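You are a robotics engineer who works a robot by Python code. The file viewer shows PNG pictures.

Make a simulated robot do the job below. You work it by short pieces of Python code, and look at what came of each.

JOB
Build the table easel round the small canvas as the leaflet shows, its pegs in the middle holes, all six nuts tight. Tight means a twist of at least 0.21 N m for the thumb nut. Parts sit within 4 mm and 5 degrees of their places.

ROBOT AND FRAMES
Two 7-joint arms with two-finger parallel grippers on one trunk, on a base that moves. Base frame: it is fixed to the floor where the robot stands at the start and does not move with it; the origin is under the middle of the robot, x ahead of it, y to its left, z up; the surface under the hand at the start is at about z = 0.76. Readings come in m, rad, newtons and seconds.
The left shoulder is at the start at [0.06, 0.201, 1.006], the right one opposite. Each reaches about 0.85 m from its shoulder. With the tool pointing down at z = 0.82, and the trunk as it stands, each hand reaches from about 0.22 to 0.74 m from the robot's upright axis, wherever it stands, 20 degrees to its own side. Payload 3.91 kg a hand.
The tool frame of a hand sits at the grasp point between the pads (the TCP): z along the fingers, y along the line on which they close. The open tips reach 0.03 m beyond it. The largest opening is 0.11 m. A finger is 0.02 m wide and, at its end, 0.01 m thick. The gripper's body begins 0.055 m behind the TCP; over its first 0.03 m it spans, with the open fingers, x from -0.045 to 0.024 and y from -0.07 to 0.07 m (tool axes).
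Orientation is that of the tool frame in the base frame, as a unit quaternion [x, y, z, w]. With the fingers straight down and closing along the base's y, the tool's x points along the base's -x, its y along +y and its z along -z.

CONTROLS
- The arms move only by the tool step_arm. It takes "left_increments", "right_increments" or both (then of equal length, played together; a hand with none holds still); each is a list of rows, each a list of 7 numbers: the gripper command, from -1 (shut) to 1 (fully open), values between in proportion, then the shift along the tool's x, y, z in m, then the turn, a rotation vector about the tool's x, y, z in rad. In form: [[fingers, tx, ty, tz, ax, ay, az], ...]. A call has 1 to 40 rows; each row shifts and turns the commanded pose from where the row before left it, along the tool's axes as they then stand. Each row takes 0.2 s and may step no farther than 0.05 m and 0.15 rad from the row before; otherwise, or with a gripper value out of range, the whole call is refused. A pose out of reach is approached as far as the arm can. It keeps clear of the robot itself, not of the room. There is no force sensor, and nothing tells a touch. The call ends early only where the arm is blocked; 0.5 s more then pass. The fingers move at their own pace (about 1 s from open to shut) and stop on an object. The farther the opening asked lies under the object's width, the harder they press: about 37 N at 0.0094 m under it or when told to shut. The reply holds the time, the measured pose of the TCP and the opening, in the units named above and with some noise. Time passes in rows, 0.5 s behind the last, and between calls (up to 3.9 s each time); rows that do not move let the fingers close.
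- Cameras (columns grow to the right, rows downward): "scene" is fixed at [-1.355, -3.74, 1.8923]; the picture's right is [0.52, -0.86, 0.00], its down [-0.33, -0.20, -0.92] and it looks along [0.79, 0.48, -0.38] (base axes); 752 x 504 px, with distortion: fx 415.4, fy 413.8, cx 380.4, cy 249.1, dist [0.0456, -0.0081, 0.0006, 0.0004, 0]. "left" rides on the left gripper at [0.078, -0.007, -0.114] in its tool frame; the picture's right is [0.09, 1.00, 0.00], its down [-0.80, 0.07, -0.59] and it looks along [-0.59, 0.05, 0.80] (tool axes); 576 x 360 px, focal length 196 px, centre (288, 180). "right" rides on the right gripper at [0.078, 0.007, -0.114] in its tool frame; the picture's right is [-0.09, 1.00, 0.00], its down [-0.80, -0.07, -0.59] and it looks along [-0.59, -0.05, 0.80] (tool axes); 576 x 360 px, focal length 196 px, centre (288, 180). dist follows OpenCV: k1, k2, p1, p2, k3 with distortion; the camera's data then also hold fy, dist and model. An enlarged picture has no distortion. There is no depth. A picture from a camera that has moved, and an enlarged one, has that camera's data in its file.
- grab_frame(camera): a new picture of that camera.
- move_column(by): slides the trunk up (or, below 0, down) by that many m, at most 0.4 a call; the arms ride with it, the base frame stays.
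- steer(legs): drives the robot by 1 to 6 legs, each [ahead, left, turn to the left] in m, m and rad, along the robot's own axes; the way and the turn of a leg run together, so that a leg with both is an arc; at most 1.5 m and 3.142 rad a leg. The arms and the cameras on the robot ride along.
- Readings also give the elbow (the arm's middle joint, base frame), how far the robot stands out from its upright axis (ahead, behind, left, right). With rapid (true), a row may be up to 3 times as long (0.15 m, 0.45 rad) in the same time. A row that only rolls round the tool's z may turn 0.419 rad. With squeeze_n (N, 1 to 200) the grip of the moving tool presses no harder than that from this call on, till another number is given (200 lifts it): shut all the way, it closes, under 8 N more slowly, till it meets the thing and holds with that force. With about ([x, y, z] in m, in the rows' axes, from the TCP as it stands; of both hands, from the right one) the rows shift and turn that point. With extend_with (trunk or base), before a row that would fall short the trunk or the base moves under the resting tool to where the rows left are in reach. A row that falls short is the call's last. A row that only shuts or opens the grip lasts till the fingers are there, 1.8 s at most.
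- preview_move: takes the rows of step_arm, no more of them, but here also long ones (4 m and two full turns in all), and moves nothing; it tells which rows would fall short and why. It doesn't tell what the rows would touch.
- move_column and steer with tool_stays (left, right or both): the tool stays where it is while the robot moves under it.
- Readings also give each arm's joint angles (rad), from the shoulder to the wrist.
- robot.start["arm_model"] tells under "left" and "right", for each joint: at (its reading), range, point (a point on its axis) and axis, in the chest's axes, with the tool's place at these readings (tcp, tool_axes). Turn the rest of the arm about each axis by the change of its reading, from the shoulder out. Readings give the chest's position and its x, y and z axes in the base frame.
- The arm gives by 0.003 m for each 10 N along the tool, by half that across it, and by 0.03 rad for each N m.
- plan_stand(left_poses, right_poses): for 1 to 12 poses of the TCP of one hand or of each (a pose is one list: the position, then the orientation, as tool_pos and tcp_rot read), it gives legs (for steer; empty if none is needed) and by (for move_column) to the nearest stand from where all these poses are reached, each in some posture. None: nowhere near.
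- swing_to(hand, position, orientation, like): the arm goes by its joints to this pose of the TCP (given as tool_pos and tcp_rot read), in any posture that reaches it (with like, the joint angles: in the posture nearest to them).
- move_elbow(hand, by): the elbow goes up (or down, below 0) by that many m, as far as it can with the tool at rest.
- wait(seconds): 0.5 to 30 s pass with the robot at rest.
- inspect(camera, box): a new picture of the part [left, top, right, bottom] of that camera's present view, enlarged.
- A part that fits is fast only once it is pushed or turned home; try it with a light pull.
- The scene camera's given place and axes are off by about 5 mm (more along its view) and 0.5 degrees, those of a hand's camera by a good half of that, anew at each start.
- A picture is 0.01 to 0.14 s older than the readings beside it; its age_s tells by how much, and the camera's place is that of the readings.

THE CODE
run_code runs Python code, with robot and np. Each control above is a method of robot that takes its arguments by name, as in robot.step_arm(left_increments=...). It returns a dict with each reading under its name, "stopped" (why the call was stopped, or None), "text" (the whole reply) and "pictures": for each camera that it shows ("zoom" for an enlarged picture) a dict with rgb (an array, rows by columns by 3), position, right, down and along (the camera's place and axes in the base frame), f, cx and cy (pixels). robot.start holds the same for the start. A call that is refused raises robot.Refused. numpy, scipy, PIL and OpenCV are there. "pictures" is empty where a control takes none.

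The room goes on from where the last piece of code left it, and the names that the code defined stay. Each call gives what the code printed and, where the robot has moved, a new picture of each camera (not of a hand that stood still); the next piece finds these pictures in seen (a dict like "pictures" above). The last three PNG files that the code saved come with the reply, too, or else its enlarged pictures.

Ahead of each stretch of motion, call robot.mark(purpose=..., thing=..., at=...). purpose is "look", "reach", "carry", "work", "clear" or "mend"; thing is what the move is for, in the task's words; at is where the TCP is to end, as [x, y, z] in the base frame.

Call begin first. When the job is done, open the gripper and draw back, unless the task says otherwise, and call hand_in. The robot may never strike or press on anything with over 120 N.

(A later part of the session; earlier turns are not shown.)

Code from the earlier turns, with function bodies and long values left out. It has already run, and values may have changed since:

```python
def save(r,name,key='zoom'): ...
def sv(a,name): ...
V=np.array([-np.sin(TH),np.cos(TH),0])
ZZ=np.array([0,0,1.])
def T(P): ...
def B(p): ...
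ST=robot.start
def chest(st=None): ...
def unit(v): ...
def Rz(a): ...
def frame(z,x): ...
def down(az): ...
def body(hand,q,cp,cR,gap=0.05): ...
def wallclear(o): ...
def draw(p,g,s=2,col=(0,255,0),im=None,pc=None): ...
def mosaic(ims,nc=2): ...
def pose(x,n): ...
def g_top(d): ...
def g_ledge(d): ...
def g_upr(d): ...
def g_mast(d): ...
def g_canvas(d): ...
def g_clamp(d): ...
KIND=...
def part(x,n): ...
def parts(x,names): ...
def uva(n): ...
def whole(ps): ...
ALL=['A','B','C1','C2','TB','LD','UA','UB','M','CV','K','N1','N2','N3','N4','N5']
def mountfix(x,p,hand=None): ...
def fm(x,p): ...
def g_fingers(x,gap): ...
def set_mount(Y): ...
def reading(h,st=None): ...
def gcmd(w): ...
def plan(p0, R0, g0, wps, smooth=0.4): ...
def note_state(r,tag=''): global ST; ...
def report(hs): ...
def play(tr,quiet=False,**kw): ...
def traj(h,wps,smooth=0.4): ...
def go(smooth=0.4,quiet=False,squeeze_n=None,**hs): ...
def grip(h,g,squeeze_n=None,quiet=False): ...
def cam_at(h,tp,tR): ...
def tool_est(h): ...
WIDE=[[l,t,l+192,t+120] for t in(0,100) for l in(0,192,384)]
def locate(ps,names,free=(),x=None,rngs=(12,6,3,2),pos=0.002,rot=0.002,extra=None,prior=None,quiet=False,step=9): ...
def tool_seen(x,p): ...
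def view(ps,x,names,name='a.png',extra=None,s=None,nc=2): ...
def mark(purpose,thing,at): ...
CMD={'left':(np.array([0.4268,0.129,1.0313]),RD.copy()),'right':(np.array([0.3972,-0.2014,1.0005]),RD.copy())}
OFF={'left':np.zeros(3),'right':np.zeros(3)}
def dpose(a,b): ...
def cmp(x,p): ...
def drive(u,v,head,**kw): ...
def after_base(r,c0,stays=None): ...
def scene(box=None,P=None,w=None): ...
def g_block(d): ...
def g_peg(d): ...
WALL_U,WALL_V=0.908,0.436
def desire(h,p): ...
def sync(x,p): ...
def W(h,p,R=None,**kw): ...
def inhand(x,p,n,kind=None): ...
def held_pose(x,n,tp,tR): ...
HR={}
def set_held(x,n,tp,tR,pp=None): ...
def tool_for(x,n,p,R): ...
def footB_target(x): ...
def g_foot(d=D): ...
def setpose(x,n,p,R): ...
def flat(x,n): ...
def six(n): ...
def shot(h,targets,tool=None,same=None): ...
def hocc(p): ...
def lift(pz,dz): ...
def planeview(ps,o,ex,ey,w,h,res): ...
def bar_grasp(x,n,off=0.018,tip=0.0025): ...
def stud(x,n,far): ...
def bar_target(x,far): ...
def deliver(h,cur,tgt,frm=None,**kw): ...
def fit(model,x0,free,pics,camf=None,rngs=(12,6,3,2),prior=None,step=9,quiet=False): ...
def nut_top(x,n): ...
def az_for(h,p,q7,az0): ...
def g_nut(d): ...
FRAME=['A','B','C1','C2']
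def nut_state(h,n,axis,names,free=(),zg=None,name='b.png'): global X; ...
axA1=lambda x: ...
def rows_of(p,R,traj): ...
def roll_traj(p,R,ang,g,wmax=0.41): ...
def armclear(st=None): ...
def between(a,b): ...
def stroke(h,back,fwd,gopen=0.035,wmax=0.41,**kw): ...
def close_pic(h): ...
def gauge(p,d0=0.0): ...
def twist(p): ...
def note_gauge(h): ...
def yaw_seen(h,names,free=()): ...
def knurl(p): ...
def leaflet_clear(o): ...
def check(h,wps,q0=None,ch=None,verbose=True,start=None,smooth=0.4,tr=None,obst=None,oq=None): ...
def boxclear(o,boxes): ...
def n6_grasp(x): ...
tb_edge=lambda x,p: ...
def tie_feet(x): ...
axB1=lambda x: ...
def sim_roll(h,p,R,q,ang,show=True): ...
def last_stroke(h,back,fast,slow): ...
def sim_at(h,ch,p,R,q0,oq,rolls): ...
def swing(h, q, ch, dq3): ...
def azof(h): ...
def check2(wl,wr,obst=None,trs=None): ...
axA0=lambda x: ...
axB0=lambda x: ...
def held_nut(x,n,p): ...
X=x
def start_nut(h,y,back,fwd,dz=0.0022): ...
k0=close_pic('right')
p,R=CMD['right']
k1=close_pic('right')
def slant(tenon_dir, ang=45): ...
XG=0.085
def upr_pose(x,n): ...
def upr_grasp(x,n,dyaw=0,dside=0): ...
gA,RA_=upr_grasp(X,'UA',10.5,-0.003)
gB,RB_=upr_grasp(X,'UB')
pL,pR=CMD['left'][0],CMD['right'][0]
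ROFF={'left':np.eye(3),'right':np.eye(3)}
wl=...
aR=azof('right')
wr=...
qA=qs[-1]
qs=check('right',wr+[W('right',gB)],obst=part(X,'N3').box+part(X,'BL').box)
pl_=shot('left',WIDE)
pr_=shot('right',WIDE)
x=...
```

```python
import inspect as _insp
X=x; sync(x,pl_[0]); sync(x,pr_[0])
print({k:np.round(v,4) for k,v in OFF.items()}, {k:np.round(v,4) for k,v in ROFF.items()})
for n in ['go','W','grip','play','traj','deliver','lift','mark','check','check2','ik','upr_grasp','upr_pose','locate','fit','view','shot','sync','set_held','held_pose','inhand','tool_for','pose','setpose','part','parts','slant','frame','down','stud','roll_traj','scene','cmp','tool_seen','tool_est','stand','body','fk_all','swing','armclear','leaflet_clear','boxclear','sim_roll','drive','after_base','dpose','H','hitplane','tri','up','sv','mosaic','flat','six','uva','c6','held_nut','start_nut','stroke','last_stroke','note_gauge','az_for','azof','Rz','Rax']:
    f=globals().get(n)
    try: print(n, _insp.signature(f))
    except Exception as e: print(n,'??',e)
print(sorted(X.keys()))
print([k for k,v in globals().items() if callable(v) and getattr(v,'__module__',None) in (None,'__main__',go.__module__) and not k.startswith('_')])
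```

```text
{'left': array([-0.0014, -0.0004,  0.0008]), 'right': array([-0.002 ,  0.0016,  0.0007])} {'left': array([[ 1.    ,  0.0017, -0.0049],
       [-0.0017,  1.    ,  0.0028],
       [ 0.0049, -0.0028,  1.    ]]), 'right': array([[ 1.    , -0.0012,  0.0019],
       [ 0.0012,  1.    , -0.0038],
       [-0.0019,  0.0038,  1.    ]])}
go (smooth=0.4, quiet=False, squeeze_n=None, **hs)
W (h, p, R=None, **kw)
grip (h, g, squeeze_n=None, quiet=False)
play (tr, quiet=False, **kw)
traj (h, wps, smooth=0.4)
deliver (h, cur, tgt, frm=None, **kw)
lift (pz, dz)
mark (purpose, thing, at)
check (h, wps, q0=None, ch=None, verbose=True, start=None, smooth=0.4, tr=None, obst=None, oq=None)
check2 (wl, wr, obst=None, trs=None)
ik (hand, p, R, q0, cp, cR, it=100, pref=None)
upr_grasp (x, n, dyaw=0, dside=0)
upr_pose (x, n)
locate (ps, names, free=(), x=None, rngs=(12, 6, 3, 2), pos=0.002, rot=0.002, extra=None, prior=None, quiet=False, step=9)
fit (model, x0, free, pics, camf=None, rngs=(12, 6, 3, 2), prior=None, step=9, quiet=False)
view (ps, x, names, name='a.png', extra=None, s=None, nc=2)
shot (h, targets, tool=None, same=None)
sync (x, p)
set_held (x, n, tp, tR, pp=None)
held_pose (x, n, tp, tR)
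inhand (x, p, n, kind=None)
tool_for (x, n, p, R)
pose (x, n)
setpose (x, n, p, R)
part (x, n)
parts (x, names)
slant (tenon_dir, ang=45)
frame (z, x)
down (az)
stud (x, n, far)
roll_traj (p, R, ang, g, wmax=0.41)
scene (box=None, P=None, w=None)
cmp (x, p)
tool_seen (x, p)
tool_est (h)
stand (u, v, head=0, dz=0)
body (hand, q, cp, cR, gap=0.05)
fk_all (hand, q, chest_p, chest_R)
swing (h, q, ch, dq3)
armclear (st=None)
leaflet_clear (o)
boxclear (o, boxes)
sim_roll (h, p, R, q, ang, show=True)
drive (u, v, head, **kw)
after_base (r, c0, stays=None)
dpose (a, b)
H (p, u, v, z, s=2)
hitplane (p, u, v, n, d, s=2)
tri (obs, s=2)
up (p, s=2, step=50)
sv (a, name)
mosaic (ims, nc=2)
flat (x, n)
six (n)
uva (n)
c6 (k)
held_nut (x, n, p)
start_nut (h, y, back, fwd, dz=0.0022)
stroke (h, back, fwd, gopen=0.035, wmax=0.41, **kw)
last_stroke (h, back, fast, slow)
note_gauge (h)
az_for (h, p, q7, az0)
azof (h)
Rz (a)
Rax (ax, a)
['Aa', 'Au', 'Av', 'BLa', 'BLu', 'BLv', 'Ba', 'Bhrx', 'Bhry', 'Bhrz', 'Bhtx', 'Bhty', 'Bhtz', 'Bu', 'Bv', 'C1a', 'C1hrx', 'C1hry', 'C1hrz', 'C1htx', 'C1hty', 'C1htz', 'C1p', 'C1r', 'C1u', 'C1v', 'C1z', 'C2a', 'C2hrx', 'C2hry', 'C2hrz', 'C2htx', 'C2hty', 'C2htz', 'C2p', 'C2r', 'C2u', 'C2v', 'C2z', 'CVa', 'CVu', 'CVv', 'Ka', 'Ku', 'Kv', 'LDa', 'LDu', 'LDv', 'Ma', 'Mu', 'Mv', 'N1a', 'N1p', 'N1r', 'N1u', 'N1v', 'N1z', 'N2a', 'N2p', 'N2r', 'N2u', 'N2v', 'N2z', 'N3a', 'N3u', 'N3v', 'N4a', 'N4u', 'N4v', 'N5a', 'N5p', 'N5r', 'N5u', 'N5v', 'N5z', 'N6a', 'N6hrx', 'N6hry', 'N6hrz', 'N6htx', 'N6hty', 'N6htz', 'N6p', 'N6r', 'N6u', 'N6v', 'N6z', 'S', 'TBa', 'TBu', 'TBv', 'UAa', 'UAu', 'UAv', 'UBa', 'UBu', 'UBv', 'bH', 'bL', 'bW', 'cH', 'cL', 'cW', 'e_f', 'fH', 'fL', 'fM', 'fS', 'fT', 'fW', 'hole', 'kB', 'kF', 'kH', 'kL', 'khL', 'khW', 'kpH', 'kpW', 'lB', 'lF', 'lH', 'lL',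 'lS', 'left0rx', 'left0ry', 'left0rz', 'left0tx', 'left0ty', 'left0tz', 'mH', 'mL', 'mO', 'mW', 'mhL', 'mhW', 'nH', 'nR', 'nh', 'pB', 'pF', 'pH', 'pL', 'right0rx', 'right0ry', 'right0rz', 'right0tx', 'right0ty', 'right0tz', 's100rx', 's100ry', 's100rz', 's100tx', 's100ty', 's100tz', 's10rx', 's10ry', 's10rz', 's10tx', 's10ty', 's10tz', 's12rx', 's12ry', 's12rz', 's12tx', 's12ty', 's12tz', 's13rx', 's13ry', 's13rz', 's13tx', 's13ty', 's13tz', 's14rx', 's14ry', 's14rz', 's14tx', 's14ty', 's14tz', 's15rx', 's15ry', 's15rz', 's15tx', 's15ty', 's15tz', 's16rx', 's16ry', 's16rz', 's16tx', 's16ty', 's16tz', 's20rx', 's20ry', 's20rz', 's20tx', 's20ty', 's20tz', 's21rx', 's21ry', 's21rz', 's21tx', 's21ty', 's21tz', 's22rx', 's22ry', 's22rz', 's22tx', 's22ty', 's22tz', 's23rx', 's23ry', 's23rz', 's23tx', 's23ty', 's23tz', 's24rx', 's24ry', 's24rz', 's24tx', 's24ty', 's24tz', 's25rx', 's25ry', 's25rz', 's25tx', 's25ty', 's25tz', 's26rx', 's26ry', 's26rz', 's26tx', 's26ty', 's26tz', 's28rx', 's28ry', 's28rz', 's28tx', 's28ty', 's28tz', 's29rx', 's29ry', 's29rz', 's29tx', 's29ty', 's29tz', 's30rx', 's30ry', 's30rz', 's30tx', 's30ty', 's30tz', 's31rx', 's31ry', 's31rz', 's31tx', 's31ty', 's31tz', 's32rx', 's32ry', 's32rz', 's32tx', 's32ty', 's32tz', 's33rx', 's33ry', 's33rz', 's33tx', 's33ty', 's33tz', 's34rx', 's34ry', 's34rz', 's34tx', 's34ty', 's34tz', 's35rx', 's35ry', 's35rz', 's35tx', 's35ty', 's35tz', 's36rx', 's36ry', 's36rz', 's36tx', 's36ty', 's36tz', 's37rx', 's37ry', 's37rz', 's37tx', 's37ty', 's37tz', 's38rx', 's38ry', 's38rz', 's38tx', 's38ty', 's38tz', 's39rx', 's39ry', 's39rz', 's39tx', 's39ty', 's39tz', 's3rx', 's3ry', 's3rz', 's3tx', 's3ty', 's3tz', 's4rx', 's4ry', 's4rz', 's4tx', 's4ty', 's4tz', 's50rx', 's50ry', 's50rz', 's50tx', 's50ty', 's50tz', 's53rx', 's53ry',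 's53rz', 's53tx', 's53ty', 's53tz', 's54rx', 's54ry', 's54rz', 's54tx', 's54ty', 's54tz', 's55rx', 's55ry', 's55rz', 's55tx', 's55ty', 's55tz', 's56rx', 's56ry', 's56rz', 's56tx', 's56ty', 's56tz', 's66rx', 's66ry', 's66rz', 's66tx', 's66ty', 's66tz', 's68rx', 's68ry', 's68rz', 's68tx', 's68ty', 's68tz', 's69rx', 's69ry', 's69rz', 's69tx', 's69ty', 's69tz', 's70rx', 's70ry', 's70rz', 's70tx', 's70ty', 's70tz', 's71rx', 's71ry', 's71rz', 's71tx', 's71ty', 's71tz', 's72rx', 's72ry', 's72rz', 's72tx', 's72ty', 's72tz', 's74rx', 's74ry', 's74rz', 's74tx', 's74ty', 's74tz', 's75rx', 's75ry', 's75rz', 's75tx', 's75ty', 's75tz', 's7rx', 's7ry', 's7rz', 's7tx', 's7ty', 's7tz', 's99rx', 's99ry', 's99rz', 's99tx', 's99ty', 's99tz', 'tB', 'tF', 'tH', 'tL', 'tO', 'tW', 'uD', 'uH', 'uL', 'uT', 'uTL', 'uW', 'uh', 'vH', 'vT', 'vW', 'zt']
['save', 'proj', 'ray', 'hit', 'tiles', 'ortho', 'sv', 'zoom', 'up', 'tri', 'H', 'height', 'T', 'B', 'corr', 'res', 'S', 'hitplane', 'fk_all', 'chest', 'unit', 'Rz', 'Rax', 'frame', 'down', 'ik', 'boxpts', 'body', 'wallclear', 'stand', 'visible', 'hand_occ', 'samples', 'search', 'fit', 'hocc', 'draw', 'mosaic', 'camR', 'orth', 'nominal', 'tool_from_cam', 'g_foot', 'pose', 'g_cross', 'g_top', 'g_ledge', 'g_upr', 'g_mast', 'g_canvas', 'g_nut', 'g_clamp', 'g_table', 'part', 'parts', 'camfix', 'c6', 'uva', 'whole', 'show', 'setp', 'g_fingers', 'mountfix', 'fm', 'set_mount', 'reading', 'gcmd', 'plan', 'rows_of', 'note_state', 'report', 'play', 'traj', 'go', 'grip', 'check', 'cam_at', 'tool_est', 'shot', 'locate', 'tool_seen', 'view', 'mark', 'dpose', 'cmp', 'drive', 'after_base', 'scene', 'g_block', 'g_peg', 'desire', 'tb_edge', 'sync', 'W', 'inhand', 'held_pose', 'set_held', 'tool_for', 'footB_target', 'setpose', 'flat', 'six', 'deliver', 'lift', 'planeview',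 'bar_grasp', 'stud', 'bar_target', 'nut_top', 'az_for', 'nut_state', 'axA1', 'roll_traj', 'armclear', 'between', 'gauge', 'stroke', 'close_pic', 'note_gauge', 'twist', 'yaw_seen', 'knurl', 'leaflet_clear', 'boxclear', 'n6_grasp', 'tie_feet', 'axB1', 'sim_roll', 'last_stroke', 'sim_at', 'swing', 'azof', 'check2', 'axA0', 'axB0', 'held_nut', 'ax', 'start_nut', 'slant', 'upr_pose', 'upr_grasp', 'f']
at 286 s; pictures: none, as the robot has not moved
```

```python
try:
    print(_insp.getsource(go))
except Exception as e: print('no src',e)
import dis
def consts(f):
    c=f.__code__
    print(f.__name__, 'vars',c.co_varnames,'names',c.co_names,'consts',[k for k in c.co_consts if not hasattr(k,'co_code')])
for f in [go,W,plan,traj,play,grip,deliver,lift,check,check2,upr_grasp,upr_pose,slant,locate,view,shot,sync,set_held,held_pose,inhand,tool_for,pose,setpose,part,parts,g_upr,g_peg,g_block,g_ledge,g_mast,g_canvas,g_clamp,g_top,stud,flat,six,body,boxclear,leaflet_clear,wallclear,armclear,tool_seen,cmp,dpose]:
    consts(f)
print({k:round(float(v),4) for k,v in X.items() if not (k[0]=='s' and k[1].isdigit())})
```

```text
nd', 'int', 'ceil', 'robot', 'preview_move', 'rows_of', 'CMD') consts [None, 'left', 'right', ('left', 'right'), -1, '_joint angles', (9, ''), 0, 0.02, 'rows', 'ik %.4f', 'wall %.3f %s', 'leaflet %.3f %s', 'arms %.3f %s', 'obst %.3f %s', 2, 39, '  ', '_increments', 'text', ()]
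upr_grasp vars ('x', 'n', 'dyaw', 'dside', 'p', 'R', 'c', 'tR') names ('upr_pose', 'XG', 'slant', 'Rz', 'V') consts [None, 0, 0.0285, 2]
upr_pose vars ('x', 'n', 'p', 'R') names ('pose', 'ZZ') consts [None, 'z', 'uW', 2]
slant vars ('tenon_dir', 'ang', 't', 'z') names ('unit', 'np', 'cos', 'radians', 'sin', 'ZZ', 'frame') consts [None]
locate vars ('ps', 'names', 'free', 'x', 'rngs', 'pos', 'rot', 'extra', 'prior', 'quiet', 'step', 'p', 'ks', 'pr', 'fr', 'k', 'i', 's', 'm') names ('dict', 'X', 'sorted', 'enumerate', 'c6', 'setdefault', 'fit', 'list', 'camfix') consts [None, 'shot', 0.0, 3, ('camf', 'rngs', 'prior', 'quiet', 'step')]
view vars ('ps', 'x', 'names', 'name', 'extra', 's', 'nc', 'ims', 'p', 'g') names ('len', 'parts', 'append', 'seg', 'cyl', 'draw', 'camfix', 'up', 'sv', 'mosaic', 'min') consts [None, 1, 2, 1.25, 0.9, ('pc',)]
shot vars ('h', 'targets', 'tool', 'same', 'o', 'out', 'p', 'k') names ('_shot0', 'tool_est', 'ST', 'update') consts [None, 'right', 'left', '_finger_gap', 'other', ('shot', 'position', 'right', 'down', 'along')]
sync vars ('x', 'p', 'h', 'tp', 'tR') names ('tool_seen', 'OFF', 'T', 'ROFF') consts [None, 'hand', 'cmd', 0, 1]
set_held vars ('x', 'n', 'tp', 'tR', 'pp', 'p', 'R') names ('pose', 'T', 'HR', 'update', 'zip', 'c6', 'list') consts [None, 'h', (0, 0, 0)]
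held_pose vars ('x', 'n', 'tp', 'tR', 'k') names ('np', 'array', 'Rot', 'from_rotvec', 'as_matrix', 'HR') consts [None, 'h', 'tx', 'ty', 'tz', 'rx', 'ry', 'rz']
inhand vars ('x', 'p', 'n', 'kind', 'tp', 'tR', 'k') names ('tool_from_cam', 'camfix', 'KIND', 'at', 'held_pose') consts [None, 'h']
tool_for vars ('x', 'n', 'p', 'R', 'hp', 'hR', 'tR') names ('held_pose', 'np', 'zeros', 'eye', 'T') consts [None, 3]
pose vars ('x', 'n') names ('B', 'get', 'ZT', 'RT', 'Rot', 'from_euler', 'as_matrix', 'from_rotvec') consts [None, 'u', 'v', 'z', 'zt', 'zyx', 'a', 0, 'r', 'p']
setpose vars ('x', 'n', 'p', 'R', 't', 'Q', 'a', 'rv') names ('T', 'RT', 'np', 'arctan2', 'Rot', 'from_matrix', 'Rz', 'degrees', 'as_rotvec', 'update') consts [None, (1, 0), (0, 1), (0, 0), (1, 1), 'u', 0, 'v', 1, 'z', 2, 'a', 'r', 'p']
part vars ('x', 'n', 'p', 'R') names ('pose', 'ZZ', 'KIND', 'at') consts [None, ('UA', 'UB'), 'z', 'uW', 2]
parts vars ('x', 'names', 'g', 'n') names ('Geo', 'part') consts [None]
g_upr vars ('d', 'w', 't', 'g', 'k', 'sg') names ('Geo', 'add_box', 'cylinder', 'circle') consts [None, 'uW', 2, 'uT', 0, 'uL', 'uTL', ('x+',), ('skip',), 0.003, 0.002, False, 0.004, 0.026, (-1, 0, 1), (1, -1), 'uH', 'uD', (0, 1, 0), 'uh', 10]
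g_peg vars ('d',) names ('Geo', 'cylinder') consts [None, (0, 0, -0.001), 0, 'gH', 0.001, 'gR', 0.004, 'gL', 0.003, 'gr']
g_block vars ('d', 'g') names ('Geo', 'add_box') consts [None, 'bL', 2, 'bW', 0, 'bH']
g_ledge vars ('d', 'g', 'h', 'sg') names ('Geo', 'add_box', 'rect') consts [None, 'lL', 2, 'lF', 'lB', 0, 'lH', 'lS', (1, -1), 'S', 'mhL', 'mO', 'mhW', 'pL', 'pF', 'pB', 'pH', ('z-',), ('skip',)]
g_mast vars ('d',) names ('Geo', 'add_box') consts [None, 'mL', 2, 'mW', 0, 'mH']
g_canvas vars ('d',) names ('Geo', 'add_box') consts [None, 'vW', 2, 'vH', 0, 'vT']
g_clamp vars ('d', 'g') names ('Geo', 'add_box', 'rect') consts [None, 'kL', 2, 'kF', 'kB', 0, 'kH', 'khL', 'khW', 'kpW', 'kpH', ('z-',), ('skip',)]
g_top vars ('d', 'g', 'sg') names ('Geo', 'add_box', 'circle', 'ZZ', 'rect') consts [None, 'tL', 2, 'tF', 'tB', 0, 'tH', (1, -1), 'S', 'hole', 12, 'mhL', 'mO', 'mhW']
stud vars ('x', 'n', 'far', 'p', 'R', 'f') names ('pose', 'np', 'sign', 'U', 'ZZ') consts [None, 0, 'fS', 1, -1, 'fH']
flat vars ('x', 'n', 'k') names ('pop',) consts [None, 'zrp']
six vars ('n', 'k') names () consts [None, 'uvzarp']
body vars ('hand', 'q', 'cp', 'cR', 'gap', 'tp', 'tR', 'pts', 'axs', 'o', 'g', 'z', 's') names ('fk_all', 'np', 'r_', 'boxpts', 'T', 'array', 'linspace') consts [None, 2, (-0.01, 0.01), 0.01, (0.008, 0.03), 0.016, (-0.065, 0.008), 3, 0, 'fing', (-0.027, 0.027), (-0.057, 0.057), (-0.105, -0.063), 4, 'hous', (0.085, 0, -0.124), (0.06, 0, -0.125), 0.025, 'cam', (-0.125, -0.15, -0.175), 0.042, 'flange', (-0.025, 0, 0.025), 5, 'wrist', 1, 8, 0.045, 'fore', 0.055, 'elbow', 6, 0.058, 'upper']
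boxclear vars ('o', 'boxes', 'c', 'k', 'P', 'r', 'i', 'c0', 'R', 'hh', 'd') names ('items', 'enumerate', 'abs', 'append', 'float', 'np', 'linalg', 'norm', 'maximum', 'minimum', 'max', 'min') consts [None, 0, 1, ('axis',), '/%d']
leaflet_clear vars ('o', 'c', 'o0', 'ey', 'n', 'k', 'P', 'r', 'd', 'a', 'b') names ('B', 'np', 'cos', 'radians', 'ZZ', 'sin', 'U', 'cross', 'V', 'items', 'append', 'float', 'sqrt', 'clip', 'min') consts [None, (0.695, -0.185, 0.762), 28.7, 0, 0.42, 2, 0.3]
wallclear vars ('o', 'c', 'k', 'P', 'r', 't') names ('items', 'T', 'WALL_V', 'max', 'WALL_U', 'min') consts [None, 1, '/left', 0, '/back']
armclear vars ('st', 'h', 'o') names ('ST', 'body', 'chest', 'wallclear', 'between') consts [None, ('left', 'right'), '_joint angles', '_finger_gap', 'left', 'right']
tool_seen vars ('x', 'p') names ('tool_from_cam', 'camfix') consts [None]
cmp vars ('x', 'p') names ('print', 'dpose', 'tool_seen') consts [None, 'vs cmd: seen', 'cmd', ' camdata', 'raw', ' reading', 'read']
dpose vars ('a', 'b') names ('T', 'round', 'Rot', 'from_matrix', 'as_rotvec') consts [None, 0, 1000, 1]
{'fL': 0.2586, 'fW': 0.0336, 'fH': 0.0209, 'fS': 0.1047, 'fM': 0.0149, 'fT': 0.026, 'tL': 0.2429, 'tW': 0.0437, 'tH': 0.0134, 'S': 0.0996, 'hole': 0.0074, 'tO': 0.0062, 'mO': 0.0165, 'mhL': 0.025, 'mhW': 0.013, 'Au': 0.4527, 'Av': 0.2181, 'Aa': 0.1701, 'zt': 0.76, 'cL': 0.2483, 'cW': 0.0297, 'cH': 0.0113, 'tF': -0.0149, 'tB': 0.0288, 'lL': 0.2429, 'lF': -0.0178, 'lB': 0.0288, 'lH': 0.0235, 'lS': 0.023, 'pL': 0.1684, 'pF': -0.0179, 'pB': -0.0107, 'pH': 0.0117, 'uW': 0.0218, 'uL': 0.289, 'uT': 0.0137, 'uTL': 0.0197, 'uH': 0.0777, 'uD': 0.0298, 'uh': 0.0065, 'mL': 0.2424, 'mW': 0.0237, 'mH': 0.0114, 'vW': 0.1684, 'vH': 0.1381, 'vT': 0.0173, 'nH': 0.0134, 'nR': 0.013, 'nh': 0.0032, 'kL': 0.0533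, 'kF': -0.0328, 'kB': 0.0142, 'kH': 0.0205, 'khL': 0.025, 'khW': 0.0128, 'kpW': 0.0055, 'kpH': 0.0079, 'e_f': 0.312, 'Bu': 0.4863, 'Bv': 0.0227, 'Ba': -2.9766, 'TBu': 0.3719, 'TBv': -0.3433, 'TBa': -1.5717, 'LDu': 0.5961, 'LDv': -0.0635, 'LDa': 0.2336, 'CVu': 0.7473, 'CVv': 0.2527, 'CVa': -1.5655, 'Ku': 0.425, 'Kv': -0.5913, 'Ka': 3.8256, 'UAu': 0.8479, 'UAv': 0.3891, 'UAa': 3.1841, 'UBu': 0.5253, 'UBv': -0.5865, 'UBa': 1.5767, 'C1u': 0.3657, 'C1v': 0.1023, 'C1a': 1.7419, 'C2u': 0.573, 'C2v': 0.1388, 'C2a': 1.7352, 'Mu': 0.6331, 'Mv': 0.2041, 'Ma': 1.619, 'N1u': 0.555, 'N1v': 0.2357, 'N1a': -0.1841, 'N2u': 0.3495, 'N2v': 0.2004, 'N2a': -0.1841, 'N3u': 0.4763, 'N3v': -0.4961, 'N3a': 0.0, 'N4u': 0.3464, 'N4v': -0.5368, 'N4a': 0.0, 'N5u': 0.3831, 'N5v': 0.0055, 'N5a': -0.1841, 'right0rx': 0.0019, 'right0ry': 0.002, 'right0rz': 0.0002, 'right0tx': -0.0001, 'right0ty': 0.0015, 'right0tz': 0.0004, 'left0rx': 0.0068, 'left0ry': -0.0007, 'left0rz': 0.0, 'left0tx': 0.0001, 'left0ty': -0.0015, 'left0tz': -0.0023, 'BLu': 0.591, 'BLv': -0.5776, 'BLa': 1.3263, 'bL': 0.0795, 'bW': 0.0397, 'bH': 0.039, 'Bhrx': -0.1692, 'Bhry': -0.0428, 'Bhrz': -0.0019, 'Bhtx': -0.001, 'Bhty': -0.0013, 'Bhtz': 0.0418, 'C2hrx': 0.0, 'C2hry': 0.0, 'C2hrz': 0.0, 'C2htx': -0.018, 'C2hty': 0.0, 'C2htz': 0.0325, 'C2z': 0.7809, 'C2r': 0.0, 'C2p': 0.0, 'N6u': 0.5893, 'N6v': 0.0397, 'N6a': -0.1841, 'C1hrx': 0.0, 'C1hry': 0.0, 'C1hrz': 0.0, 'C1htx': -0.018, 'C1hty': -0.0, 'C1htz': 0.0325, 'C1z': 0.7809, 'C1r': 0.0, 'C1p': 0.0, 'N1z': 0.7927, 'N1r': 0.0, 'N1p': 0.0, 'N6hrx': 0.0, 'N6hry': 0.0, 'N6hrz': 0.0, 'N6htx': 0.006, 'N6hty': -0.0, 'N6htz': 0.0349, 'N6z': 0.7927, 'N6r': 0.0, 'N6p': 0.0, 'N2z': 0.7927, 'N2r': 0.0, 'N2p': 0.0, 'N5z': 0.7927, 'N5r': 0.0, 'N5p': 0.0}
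at 286 s; pictures: none, as the robot has not moved
```

```python
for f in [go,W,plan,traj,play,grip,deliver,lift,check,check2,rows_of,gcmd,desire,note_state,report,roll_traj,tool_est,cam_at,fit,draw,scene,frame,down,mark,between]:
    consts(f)
print(KIND.keys(), FRAME, ALL, HR.keys() if hasattr(HR,'keys') else HR, XG)
view(pl_+pr_,X,['UA','UB','CV','BL','N3','K'],'a.png')
print(ST['text'])
```

```text
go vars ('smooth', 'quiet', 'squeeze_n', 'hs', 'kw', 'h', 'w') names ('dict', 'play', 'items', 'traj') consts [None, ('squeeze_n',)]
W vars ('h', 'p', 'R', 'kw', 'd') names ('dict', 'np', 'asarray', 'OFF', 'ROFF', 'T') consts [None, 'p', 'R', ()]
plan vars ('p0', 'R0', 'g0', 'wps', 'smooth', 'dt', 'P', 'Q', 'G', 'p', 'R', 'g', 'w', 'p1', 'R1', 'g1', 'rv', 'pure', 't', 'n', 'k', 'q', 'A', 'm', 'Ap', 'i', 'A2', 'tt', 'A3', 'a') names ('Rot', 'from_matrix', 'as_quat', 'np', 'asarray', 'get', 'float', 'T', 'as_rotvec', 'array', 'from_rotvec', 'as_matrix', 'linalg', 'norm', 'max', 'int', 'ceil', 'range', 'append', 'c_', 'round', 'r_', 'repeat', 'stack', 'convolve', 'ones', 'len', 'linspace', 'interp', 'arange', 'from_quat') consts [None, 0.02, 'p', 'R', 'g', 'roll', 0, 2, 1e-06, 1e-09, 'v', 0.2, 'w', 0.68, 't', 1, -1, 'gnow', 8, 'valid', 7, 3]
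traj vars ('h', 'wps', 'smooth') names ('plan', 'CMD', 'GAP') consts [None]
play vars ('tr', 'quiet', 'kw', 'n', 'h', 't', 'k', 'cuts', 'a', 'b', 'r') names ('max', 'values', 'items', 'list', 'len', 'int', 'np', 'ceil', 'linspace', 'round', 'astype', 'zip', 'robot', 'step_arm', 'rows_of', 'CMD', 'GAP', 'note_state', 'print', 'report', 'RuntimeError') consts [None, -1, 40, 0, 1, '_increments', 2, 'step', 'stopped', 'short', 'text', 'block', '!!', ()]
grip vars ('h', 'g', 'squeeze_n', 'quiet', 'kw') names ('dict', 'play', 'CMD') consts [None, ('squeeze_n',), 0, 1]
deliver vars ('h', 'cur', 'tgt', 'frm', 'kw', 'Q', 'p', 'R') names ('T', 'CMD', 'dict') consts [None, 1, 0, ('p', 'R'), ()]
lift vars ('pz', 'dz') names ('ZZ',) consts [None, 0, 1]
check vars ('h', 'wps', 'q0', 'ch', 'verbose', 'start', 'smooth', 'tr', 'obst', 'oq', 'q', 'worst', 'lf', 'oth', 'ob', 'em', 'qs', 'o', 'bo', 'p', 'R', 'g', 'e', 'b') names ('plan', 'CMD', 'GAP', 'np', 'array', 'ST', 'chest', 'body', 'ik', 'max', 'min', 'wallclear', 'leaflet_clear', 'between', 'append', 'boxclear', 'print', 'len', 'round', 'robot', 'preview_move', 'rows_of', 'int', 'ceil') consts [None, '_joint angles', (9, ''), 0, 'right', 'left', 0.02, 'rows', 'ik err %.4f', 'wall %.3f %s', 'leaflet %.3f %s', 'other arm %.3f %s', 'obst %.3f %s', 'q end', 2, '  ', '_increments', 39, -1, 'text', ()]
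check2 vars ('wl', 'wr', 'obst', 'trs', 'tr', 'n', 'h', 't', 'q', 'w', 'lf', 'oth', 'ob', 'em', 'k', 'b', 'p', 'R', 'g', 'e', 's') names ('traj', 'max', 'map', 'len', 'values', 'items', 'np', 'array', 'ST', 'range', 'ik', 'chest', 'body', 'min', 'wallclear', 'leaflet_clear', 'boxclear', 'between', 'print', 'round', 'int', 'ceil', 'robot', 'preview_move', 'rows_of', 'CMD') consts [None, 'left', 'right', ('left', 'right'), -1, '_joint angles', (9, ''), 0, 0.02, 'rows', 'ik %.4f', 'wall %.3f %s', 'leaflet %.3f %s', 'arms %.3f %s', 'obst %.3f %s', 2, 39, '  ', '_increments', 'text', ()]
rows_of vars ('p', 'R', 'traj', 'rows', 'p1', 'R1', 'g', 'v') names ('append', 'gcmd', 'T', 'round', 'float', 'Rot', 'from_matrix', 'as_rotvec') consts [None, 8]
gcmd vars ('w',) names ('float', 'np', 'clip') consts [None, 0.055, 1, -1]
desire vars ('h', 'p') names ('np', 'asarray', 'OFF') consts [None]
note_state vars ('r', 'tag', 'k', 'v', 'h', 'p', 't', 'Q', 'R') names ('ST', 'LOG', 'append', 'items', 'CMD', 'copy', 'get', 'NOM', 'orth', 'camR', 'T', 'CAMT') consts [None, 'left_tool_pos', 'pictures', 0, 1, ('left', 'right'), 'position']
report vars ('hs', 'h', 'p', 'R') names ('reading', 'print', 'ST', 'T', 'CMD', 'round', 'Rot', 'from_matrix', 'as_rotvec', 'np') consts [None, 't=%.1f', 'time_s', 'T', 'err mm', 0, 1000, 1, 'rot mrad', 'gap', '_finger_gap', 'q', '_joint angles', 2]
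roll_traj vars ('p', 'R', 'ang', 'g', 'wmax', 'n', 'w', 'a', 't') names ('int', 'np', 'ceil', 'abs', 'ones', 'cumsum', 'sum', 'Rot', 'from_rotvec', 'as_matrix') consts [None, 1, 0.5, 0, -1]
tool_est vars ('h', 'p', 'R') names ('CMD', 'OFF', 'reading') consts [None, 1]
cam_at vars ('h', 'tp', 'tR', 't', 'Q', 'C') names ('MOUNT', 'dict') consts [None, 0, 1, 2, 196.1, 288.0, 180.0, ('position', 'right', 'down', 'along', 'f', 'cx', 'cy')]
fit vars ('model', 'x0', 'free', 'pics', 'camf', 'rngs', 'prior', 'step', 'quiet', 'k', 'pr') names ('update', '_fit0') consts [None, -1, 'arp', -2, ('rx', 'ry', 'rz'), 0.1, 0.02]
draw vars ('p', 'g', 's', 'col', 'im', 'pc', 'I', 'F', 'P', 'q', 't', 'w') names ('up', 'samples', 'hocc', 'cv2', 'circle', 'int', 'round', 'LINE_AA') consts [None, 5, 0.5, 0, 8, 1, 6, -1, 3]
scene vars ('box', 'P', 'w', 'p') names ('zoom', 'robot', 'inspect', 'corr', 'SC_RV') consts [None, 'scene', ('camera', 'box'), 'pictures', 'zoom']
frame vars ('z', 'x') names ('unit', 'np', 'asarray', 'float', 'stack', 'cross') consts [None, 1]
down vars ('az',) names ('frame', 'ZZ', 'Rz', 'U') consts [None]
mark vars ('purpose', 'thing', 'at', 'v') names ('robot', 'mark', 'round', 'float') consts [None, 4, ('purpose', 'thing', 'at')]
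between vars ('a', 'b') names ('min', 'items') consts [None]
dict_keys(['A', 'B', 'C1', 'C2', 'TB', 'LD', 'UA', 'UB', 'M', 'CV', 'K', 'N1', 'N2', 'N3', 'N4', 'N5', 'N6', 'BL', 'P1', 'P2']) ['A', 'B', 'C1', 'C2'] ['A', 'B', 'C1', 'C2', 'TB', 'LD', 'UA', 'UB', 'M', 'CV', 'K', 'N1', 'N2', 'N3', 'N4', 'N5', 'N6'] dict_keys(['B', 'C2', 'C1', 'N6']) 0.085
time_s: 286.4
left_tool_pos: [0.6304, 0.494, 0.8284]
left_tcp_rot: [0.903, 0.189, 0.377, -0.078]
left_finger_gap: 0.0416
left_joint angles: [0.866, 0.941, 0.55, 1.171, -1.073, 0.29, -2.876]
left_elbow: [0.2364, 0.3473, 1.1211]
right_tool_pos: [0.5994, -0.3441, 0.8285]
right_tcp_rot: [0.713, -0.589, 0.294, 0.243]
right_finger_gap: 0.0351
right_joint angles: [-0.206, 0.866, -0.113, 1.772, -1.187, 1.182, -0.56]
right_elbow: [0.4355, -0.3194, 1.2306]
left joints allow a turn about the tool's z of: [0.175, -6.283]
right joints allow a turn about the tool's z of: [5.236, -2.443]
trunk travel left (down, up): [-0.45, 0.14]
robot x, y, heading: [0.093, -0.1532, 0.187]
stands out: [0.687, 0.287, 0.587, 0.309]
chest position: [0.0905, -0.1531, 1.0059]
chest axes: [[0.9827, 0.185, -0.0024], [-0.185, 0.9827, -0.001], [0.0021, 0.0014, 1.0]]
at 286 s; pictures: none, as the robot has not moved
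```

View a.png

```text
The path a.png is not an absolute path, it should start with `/`. Maybe you meant /a.png?
```

```python
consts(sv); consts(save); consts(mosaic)
import os; print(os.getcwd(), os.listdir('.')[:50])
view(pl_+pr_,X,['UA','UB','CV','BL','N3','K'],'b1.png')
```

```text
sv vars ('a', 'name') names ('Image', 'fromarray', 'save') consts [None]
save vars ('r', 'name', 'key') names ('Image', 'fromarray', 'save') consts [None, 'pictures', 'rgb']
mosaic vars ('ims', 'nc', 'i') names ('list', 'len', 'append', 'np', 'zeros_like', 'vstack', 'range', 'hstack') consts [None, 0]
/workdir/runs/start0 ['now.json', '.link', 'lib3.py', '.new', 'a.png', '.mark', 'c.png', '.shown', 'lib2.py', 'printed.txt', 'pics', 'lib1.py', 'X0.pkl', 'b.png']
at 286 s; pictures: none, as the robot has not moved
```

View /workdir/runs/start0/b1.png

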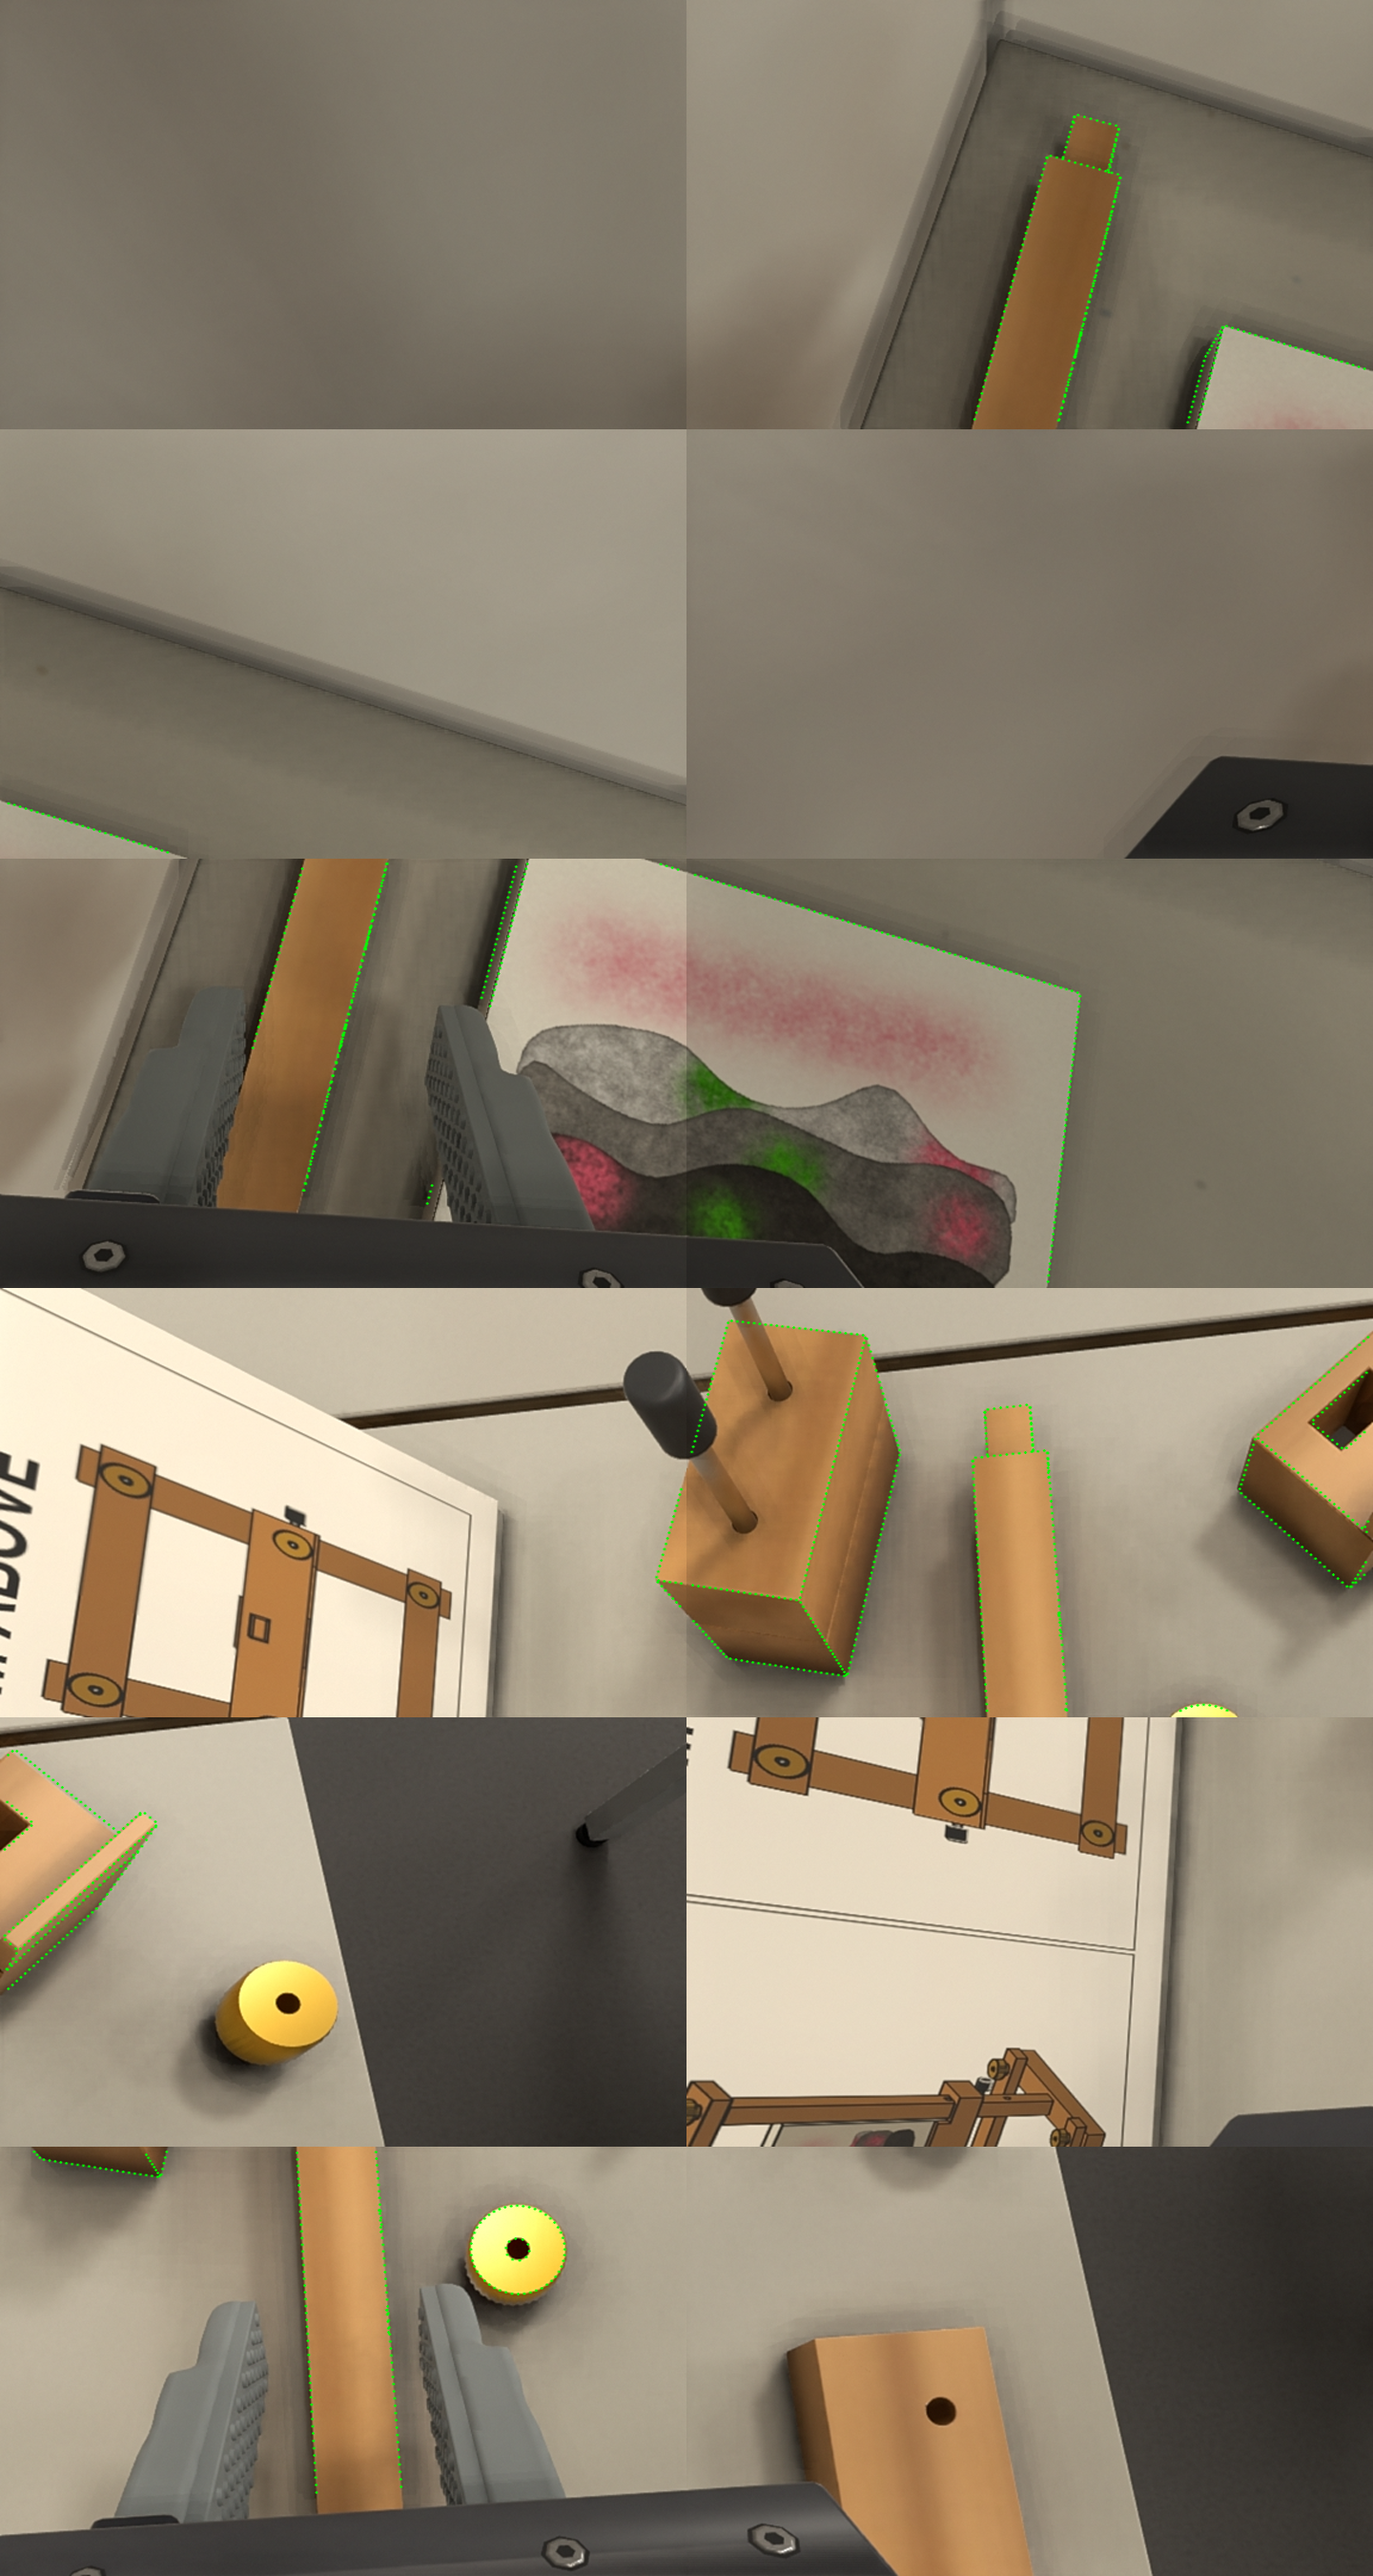

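```python
gA,RA_=upr_grasp(X,'UA',10.5,-0.003); gB,RB_=upr_grasp(X,'UB')
print(T(gA),T(gB))
wl=[W('left',gA,RA_,v=0.06)]; wr=[W('right',gB,RB_,v=0.06)]
check2(wl,wr)
print(T(wl[0]['p']-CMD['left'][0]),T(wr[0]['p']-CMD['right'][0]))
print(T(RA_.T), T(RB_.T))
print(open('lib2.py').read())
```

```text
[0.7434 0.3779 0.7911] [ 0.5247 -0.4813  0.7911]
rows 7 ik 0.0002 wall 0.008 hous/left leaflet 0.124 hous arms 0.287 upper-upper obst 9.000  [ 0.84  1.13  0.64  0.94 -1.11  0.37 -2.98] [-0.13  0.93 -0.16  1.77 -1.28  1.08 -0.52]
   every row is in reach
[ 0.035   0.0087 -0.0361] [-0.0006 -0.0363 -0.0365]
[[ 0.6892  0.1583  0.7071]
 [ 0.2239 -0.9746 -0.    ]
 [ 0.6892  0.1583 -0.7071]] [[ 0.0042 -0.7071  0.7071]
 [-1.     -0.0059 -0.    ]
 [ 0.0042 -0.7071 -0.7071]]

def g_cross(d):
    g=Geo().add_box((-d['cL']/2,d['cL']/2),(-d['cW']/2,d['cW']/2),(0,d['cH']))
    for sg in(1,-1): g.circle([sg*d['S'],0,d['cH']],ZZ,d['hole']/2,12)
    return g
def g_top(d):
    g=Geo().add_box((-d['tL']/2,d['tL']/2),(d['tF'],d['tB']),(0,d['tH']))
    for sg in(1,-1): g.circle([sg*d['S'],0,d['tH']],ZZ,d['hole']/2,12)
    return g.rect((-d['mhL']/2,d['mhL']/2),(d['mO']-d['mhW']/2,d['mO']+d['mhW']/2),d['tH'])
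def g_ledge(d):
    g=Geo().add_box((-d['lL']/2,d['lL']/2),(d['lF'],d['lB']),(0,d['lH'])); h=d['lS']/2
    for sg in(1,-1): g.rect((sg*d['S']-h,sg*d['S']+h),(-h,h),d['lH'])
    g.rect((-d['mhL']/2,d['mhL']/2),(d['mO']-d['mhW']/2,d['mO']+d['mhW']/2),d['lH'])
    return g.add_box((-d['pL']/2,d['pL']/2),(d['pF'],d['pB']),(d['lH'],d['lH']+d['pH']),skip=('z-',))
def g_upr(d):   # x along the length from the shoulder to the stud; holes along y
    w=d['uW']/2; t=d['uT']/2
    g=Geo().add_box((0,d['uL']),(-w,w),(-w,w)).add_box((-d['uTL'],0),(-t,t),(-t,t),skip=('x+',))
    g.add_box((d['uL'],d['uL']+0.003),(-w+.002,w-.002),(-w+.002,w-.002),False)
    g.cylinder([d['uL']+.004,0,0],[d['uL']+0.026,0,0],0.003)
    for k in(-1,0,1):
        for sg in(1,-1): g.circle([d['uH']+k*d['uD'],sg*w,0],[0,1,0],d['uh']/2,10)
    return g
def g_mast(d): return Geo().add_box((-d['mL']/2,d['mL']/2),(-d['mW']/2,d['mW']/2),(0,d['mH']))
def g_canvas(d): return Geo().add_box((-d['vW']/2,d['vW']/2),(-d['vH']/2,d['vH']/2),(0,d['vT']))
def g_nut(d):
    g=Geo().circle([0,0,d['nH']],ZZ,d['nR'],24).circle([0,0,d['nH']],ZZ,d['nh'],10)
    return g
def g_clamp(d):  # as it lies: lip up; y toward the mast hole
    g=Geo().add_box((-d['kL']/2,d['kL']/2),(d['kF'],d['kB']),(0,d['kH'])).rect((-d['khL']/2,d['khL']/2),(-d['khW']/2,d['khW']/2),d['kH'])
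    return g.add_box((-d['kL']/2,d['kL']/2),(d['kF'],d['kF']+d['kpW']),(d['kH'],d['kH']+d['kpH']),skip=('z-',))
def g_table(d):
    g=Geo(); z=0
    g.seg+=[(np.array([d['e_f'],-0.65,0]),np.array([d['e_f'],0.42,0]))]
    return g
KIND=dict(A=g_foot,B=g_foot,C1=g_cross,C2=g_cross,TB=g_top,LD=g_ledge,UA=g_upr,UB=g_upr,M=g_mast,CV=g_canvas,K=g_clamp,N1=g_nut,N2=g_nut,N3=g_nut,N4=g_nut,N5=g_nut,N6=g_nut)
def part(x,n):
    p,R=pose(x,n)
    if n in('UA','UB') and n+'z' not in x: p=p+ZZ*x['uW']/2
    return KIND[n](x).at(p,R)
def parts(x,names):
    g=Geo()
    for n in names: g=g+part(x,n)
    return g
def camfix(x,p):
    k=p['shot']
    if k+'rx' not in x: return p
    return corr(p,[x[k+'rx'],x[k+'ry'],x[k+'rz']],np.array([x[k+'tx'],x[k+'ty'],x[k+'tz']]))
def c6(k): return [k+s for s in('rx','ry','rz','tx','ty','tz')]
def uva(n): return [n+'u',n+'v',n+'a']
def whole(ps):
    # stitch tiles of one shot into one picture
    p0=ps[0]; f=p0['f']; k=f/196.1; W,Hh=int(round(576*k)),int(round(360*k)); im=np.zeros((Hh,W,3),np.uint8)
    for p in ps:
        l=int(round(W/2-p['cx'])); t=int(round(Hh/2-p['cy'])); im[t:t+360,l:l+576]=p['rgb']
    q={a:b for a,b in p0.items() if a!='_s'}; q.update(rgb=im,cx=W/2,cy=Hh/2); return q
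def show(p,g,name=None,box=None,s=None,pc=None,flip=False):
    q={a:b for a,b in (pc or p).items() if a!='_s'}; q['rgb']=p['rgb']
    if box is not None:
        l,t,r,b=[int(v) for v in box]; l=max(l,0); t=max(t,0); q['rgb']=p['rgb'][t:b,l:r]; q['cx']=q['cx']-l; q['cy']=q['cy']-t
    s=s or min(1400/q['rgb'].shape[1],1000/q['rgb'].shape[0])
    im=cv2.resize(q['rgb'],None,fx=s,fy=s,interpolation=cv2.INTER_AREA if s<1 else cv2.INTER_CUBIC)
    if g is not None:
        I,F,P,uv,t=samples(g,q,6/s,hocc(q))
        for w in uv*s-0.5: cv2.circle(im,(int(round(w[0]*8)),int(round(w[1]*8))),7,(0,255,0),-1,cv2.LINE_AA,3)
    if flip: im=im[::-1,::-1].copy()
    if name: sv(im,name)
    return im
at 286 s; pictures: scene
```

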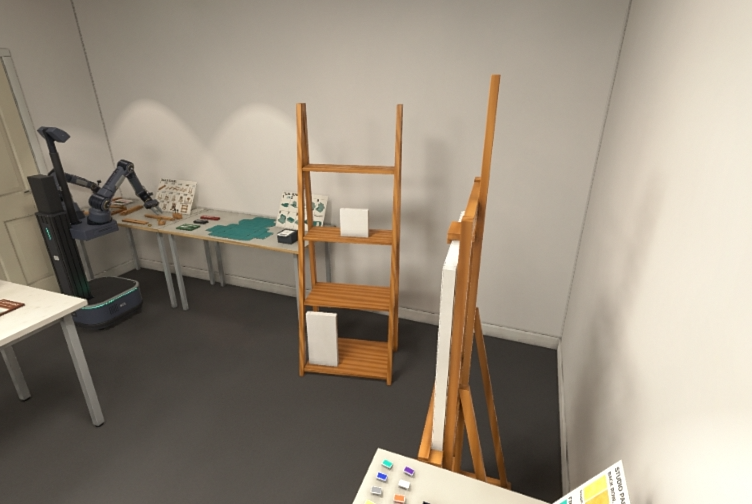

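```python
mark('reach','uprights',gA)
go(left=wl,right=wr)
pl_=shot('left',WIDE); pr_=shot('right',WIDE)
x=locate(pl_,['UA','CV'],uva('UA'),prior={'UAu':.001,'UAv':.001,'UAa':.005},extra=None)
x=locate(pr_,['UB','BL','K','N3'],uva('UB'),x=x,prior={'UBu':.001,'UBv':.001,'UBa':.005})
cmp(x,pl_[0]); cmp(x,pr_[0])
view([pl_[1],pr_[1],pl_[4],pr_[4]],x,['UA','UB','CV','BL','N3','K'],'a.png')
```

```text
left t=288.2 T [0.7455 0.3797 0.7936] err mm [0.7 1.6 3.3] rot mrad [ 2.2 -5.2  0.7] gap 0.0416 q [ 0.83  1.11  0.61  0.94 -1.06  0.35 -3.  ]
right t=288.2 T [ 0.5267 -0.4852  0.791 ] err mm [ 0.3 -1.9  0.6] rot mrad [-2.4  1.7 -0.2] gap 0.0351 q [-0.13  0.92 -0.15  1.77 -1.28  1.09 -0.52]
fit n=337 med|r|=0.11 in1px=0.93 s101rx=-0.0005(0.0007) s101ry=0.0000(0.0009) s101rz=-0.0012(0.0006) s101tx=-0.0005(0.0002) s101ty=0.0001(0.0001) s101tz=0.0009(0.0002) UAu=0.8481(0.0001) UAv=0.3893(0.0001) UAa=3.1849(0.0008)
fit n=638 med|r|=0.29 in1px=0.81 s102rx=-0.0005(0.0007) s102ry=0.0022(0.0006) s102rz=0.0005(0.0004) s102tx=0.0002(0.0001) s102ty=0.0000(0.0001) s102tz=0.0003(0.0001) UBu=0.5252(0.0000) UBv=-0.5867(0.0001) UBa=1.5758(0.0007)
vs cmd: seen [-2.  -0.1  1.7] [ 1.7 -5.1 -0.5]  camdata [3.  2.3 3.2] [ 3.1 -3.6  1.1]  reading [0.7 1.6 3.3] [ 2.2 -5.2  0.7]
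vs cmd: seen [-1.8  2.   1. ] [-2.4  4.   0.3]  camdata [ 0.2 -2.1 -0.1] [-1.6  0.1 -0.7]  reading [ 0.3 -1.9  0.6] [-2.4  1.7 -0.2]
at 288 s; pictures: scene, right, left, a.png
```

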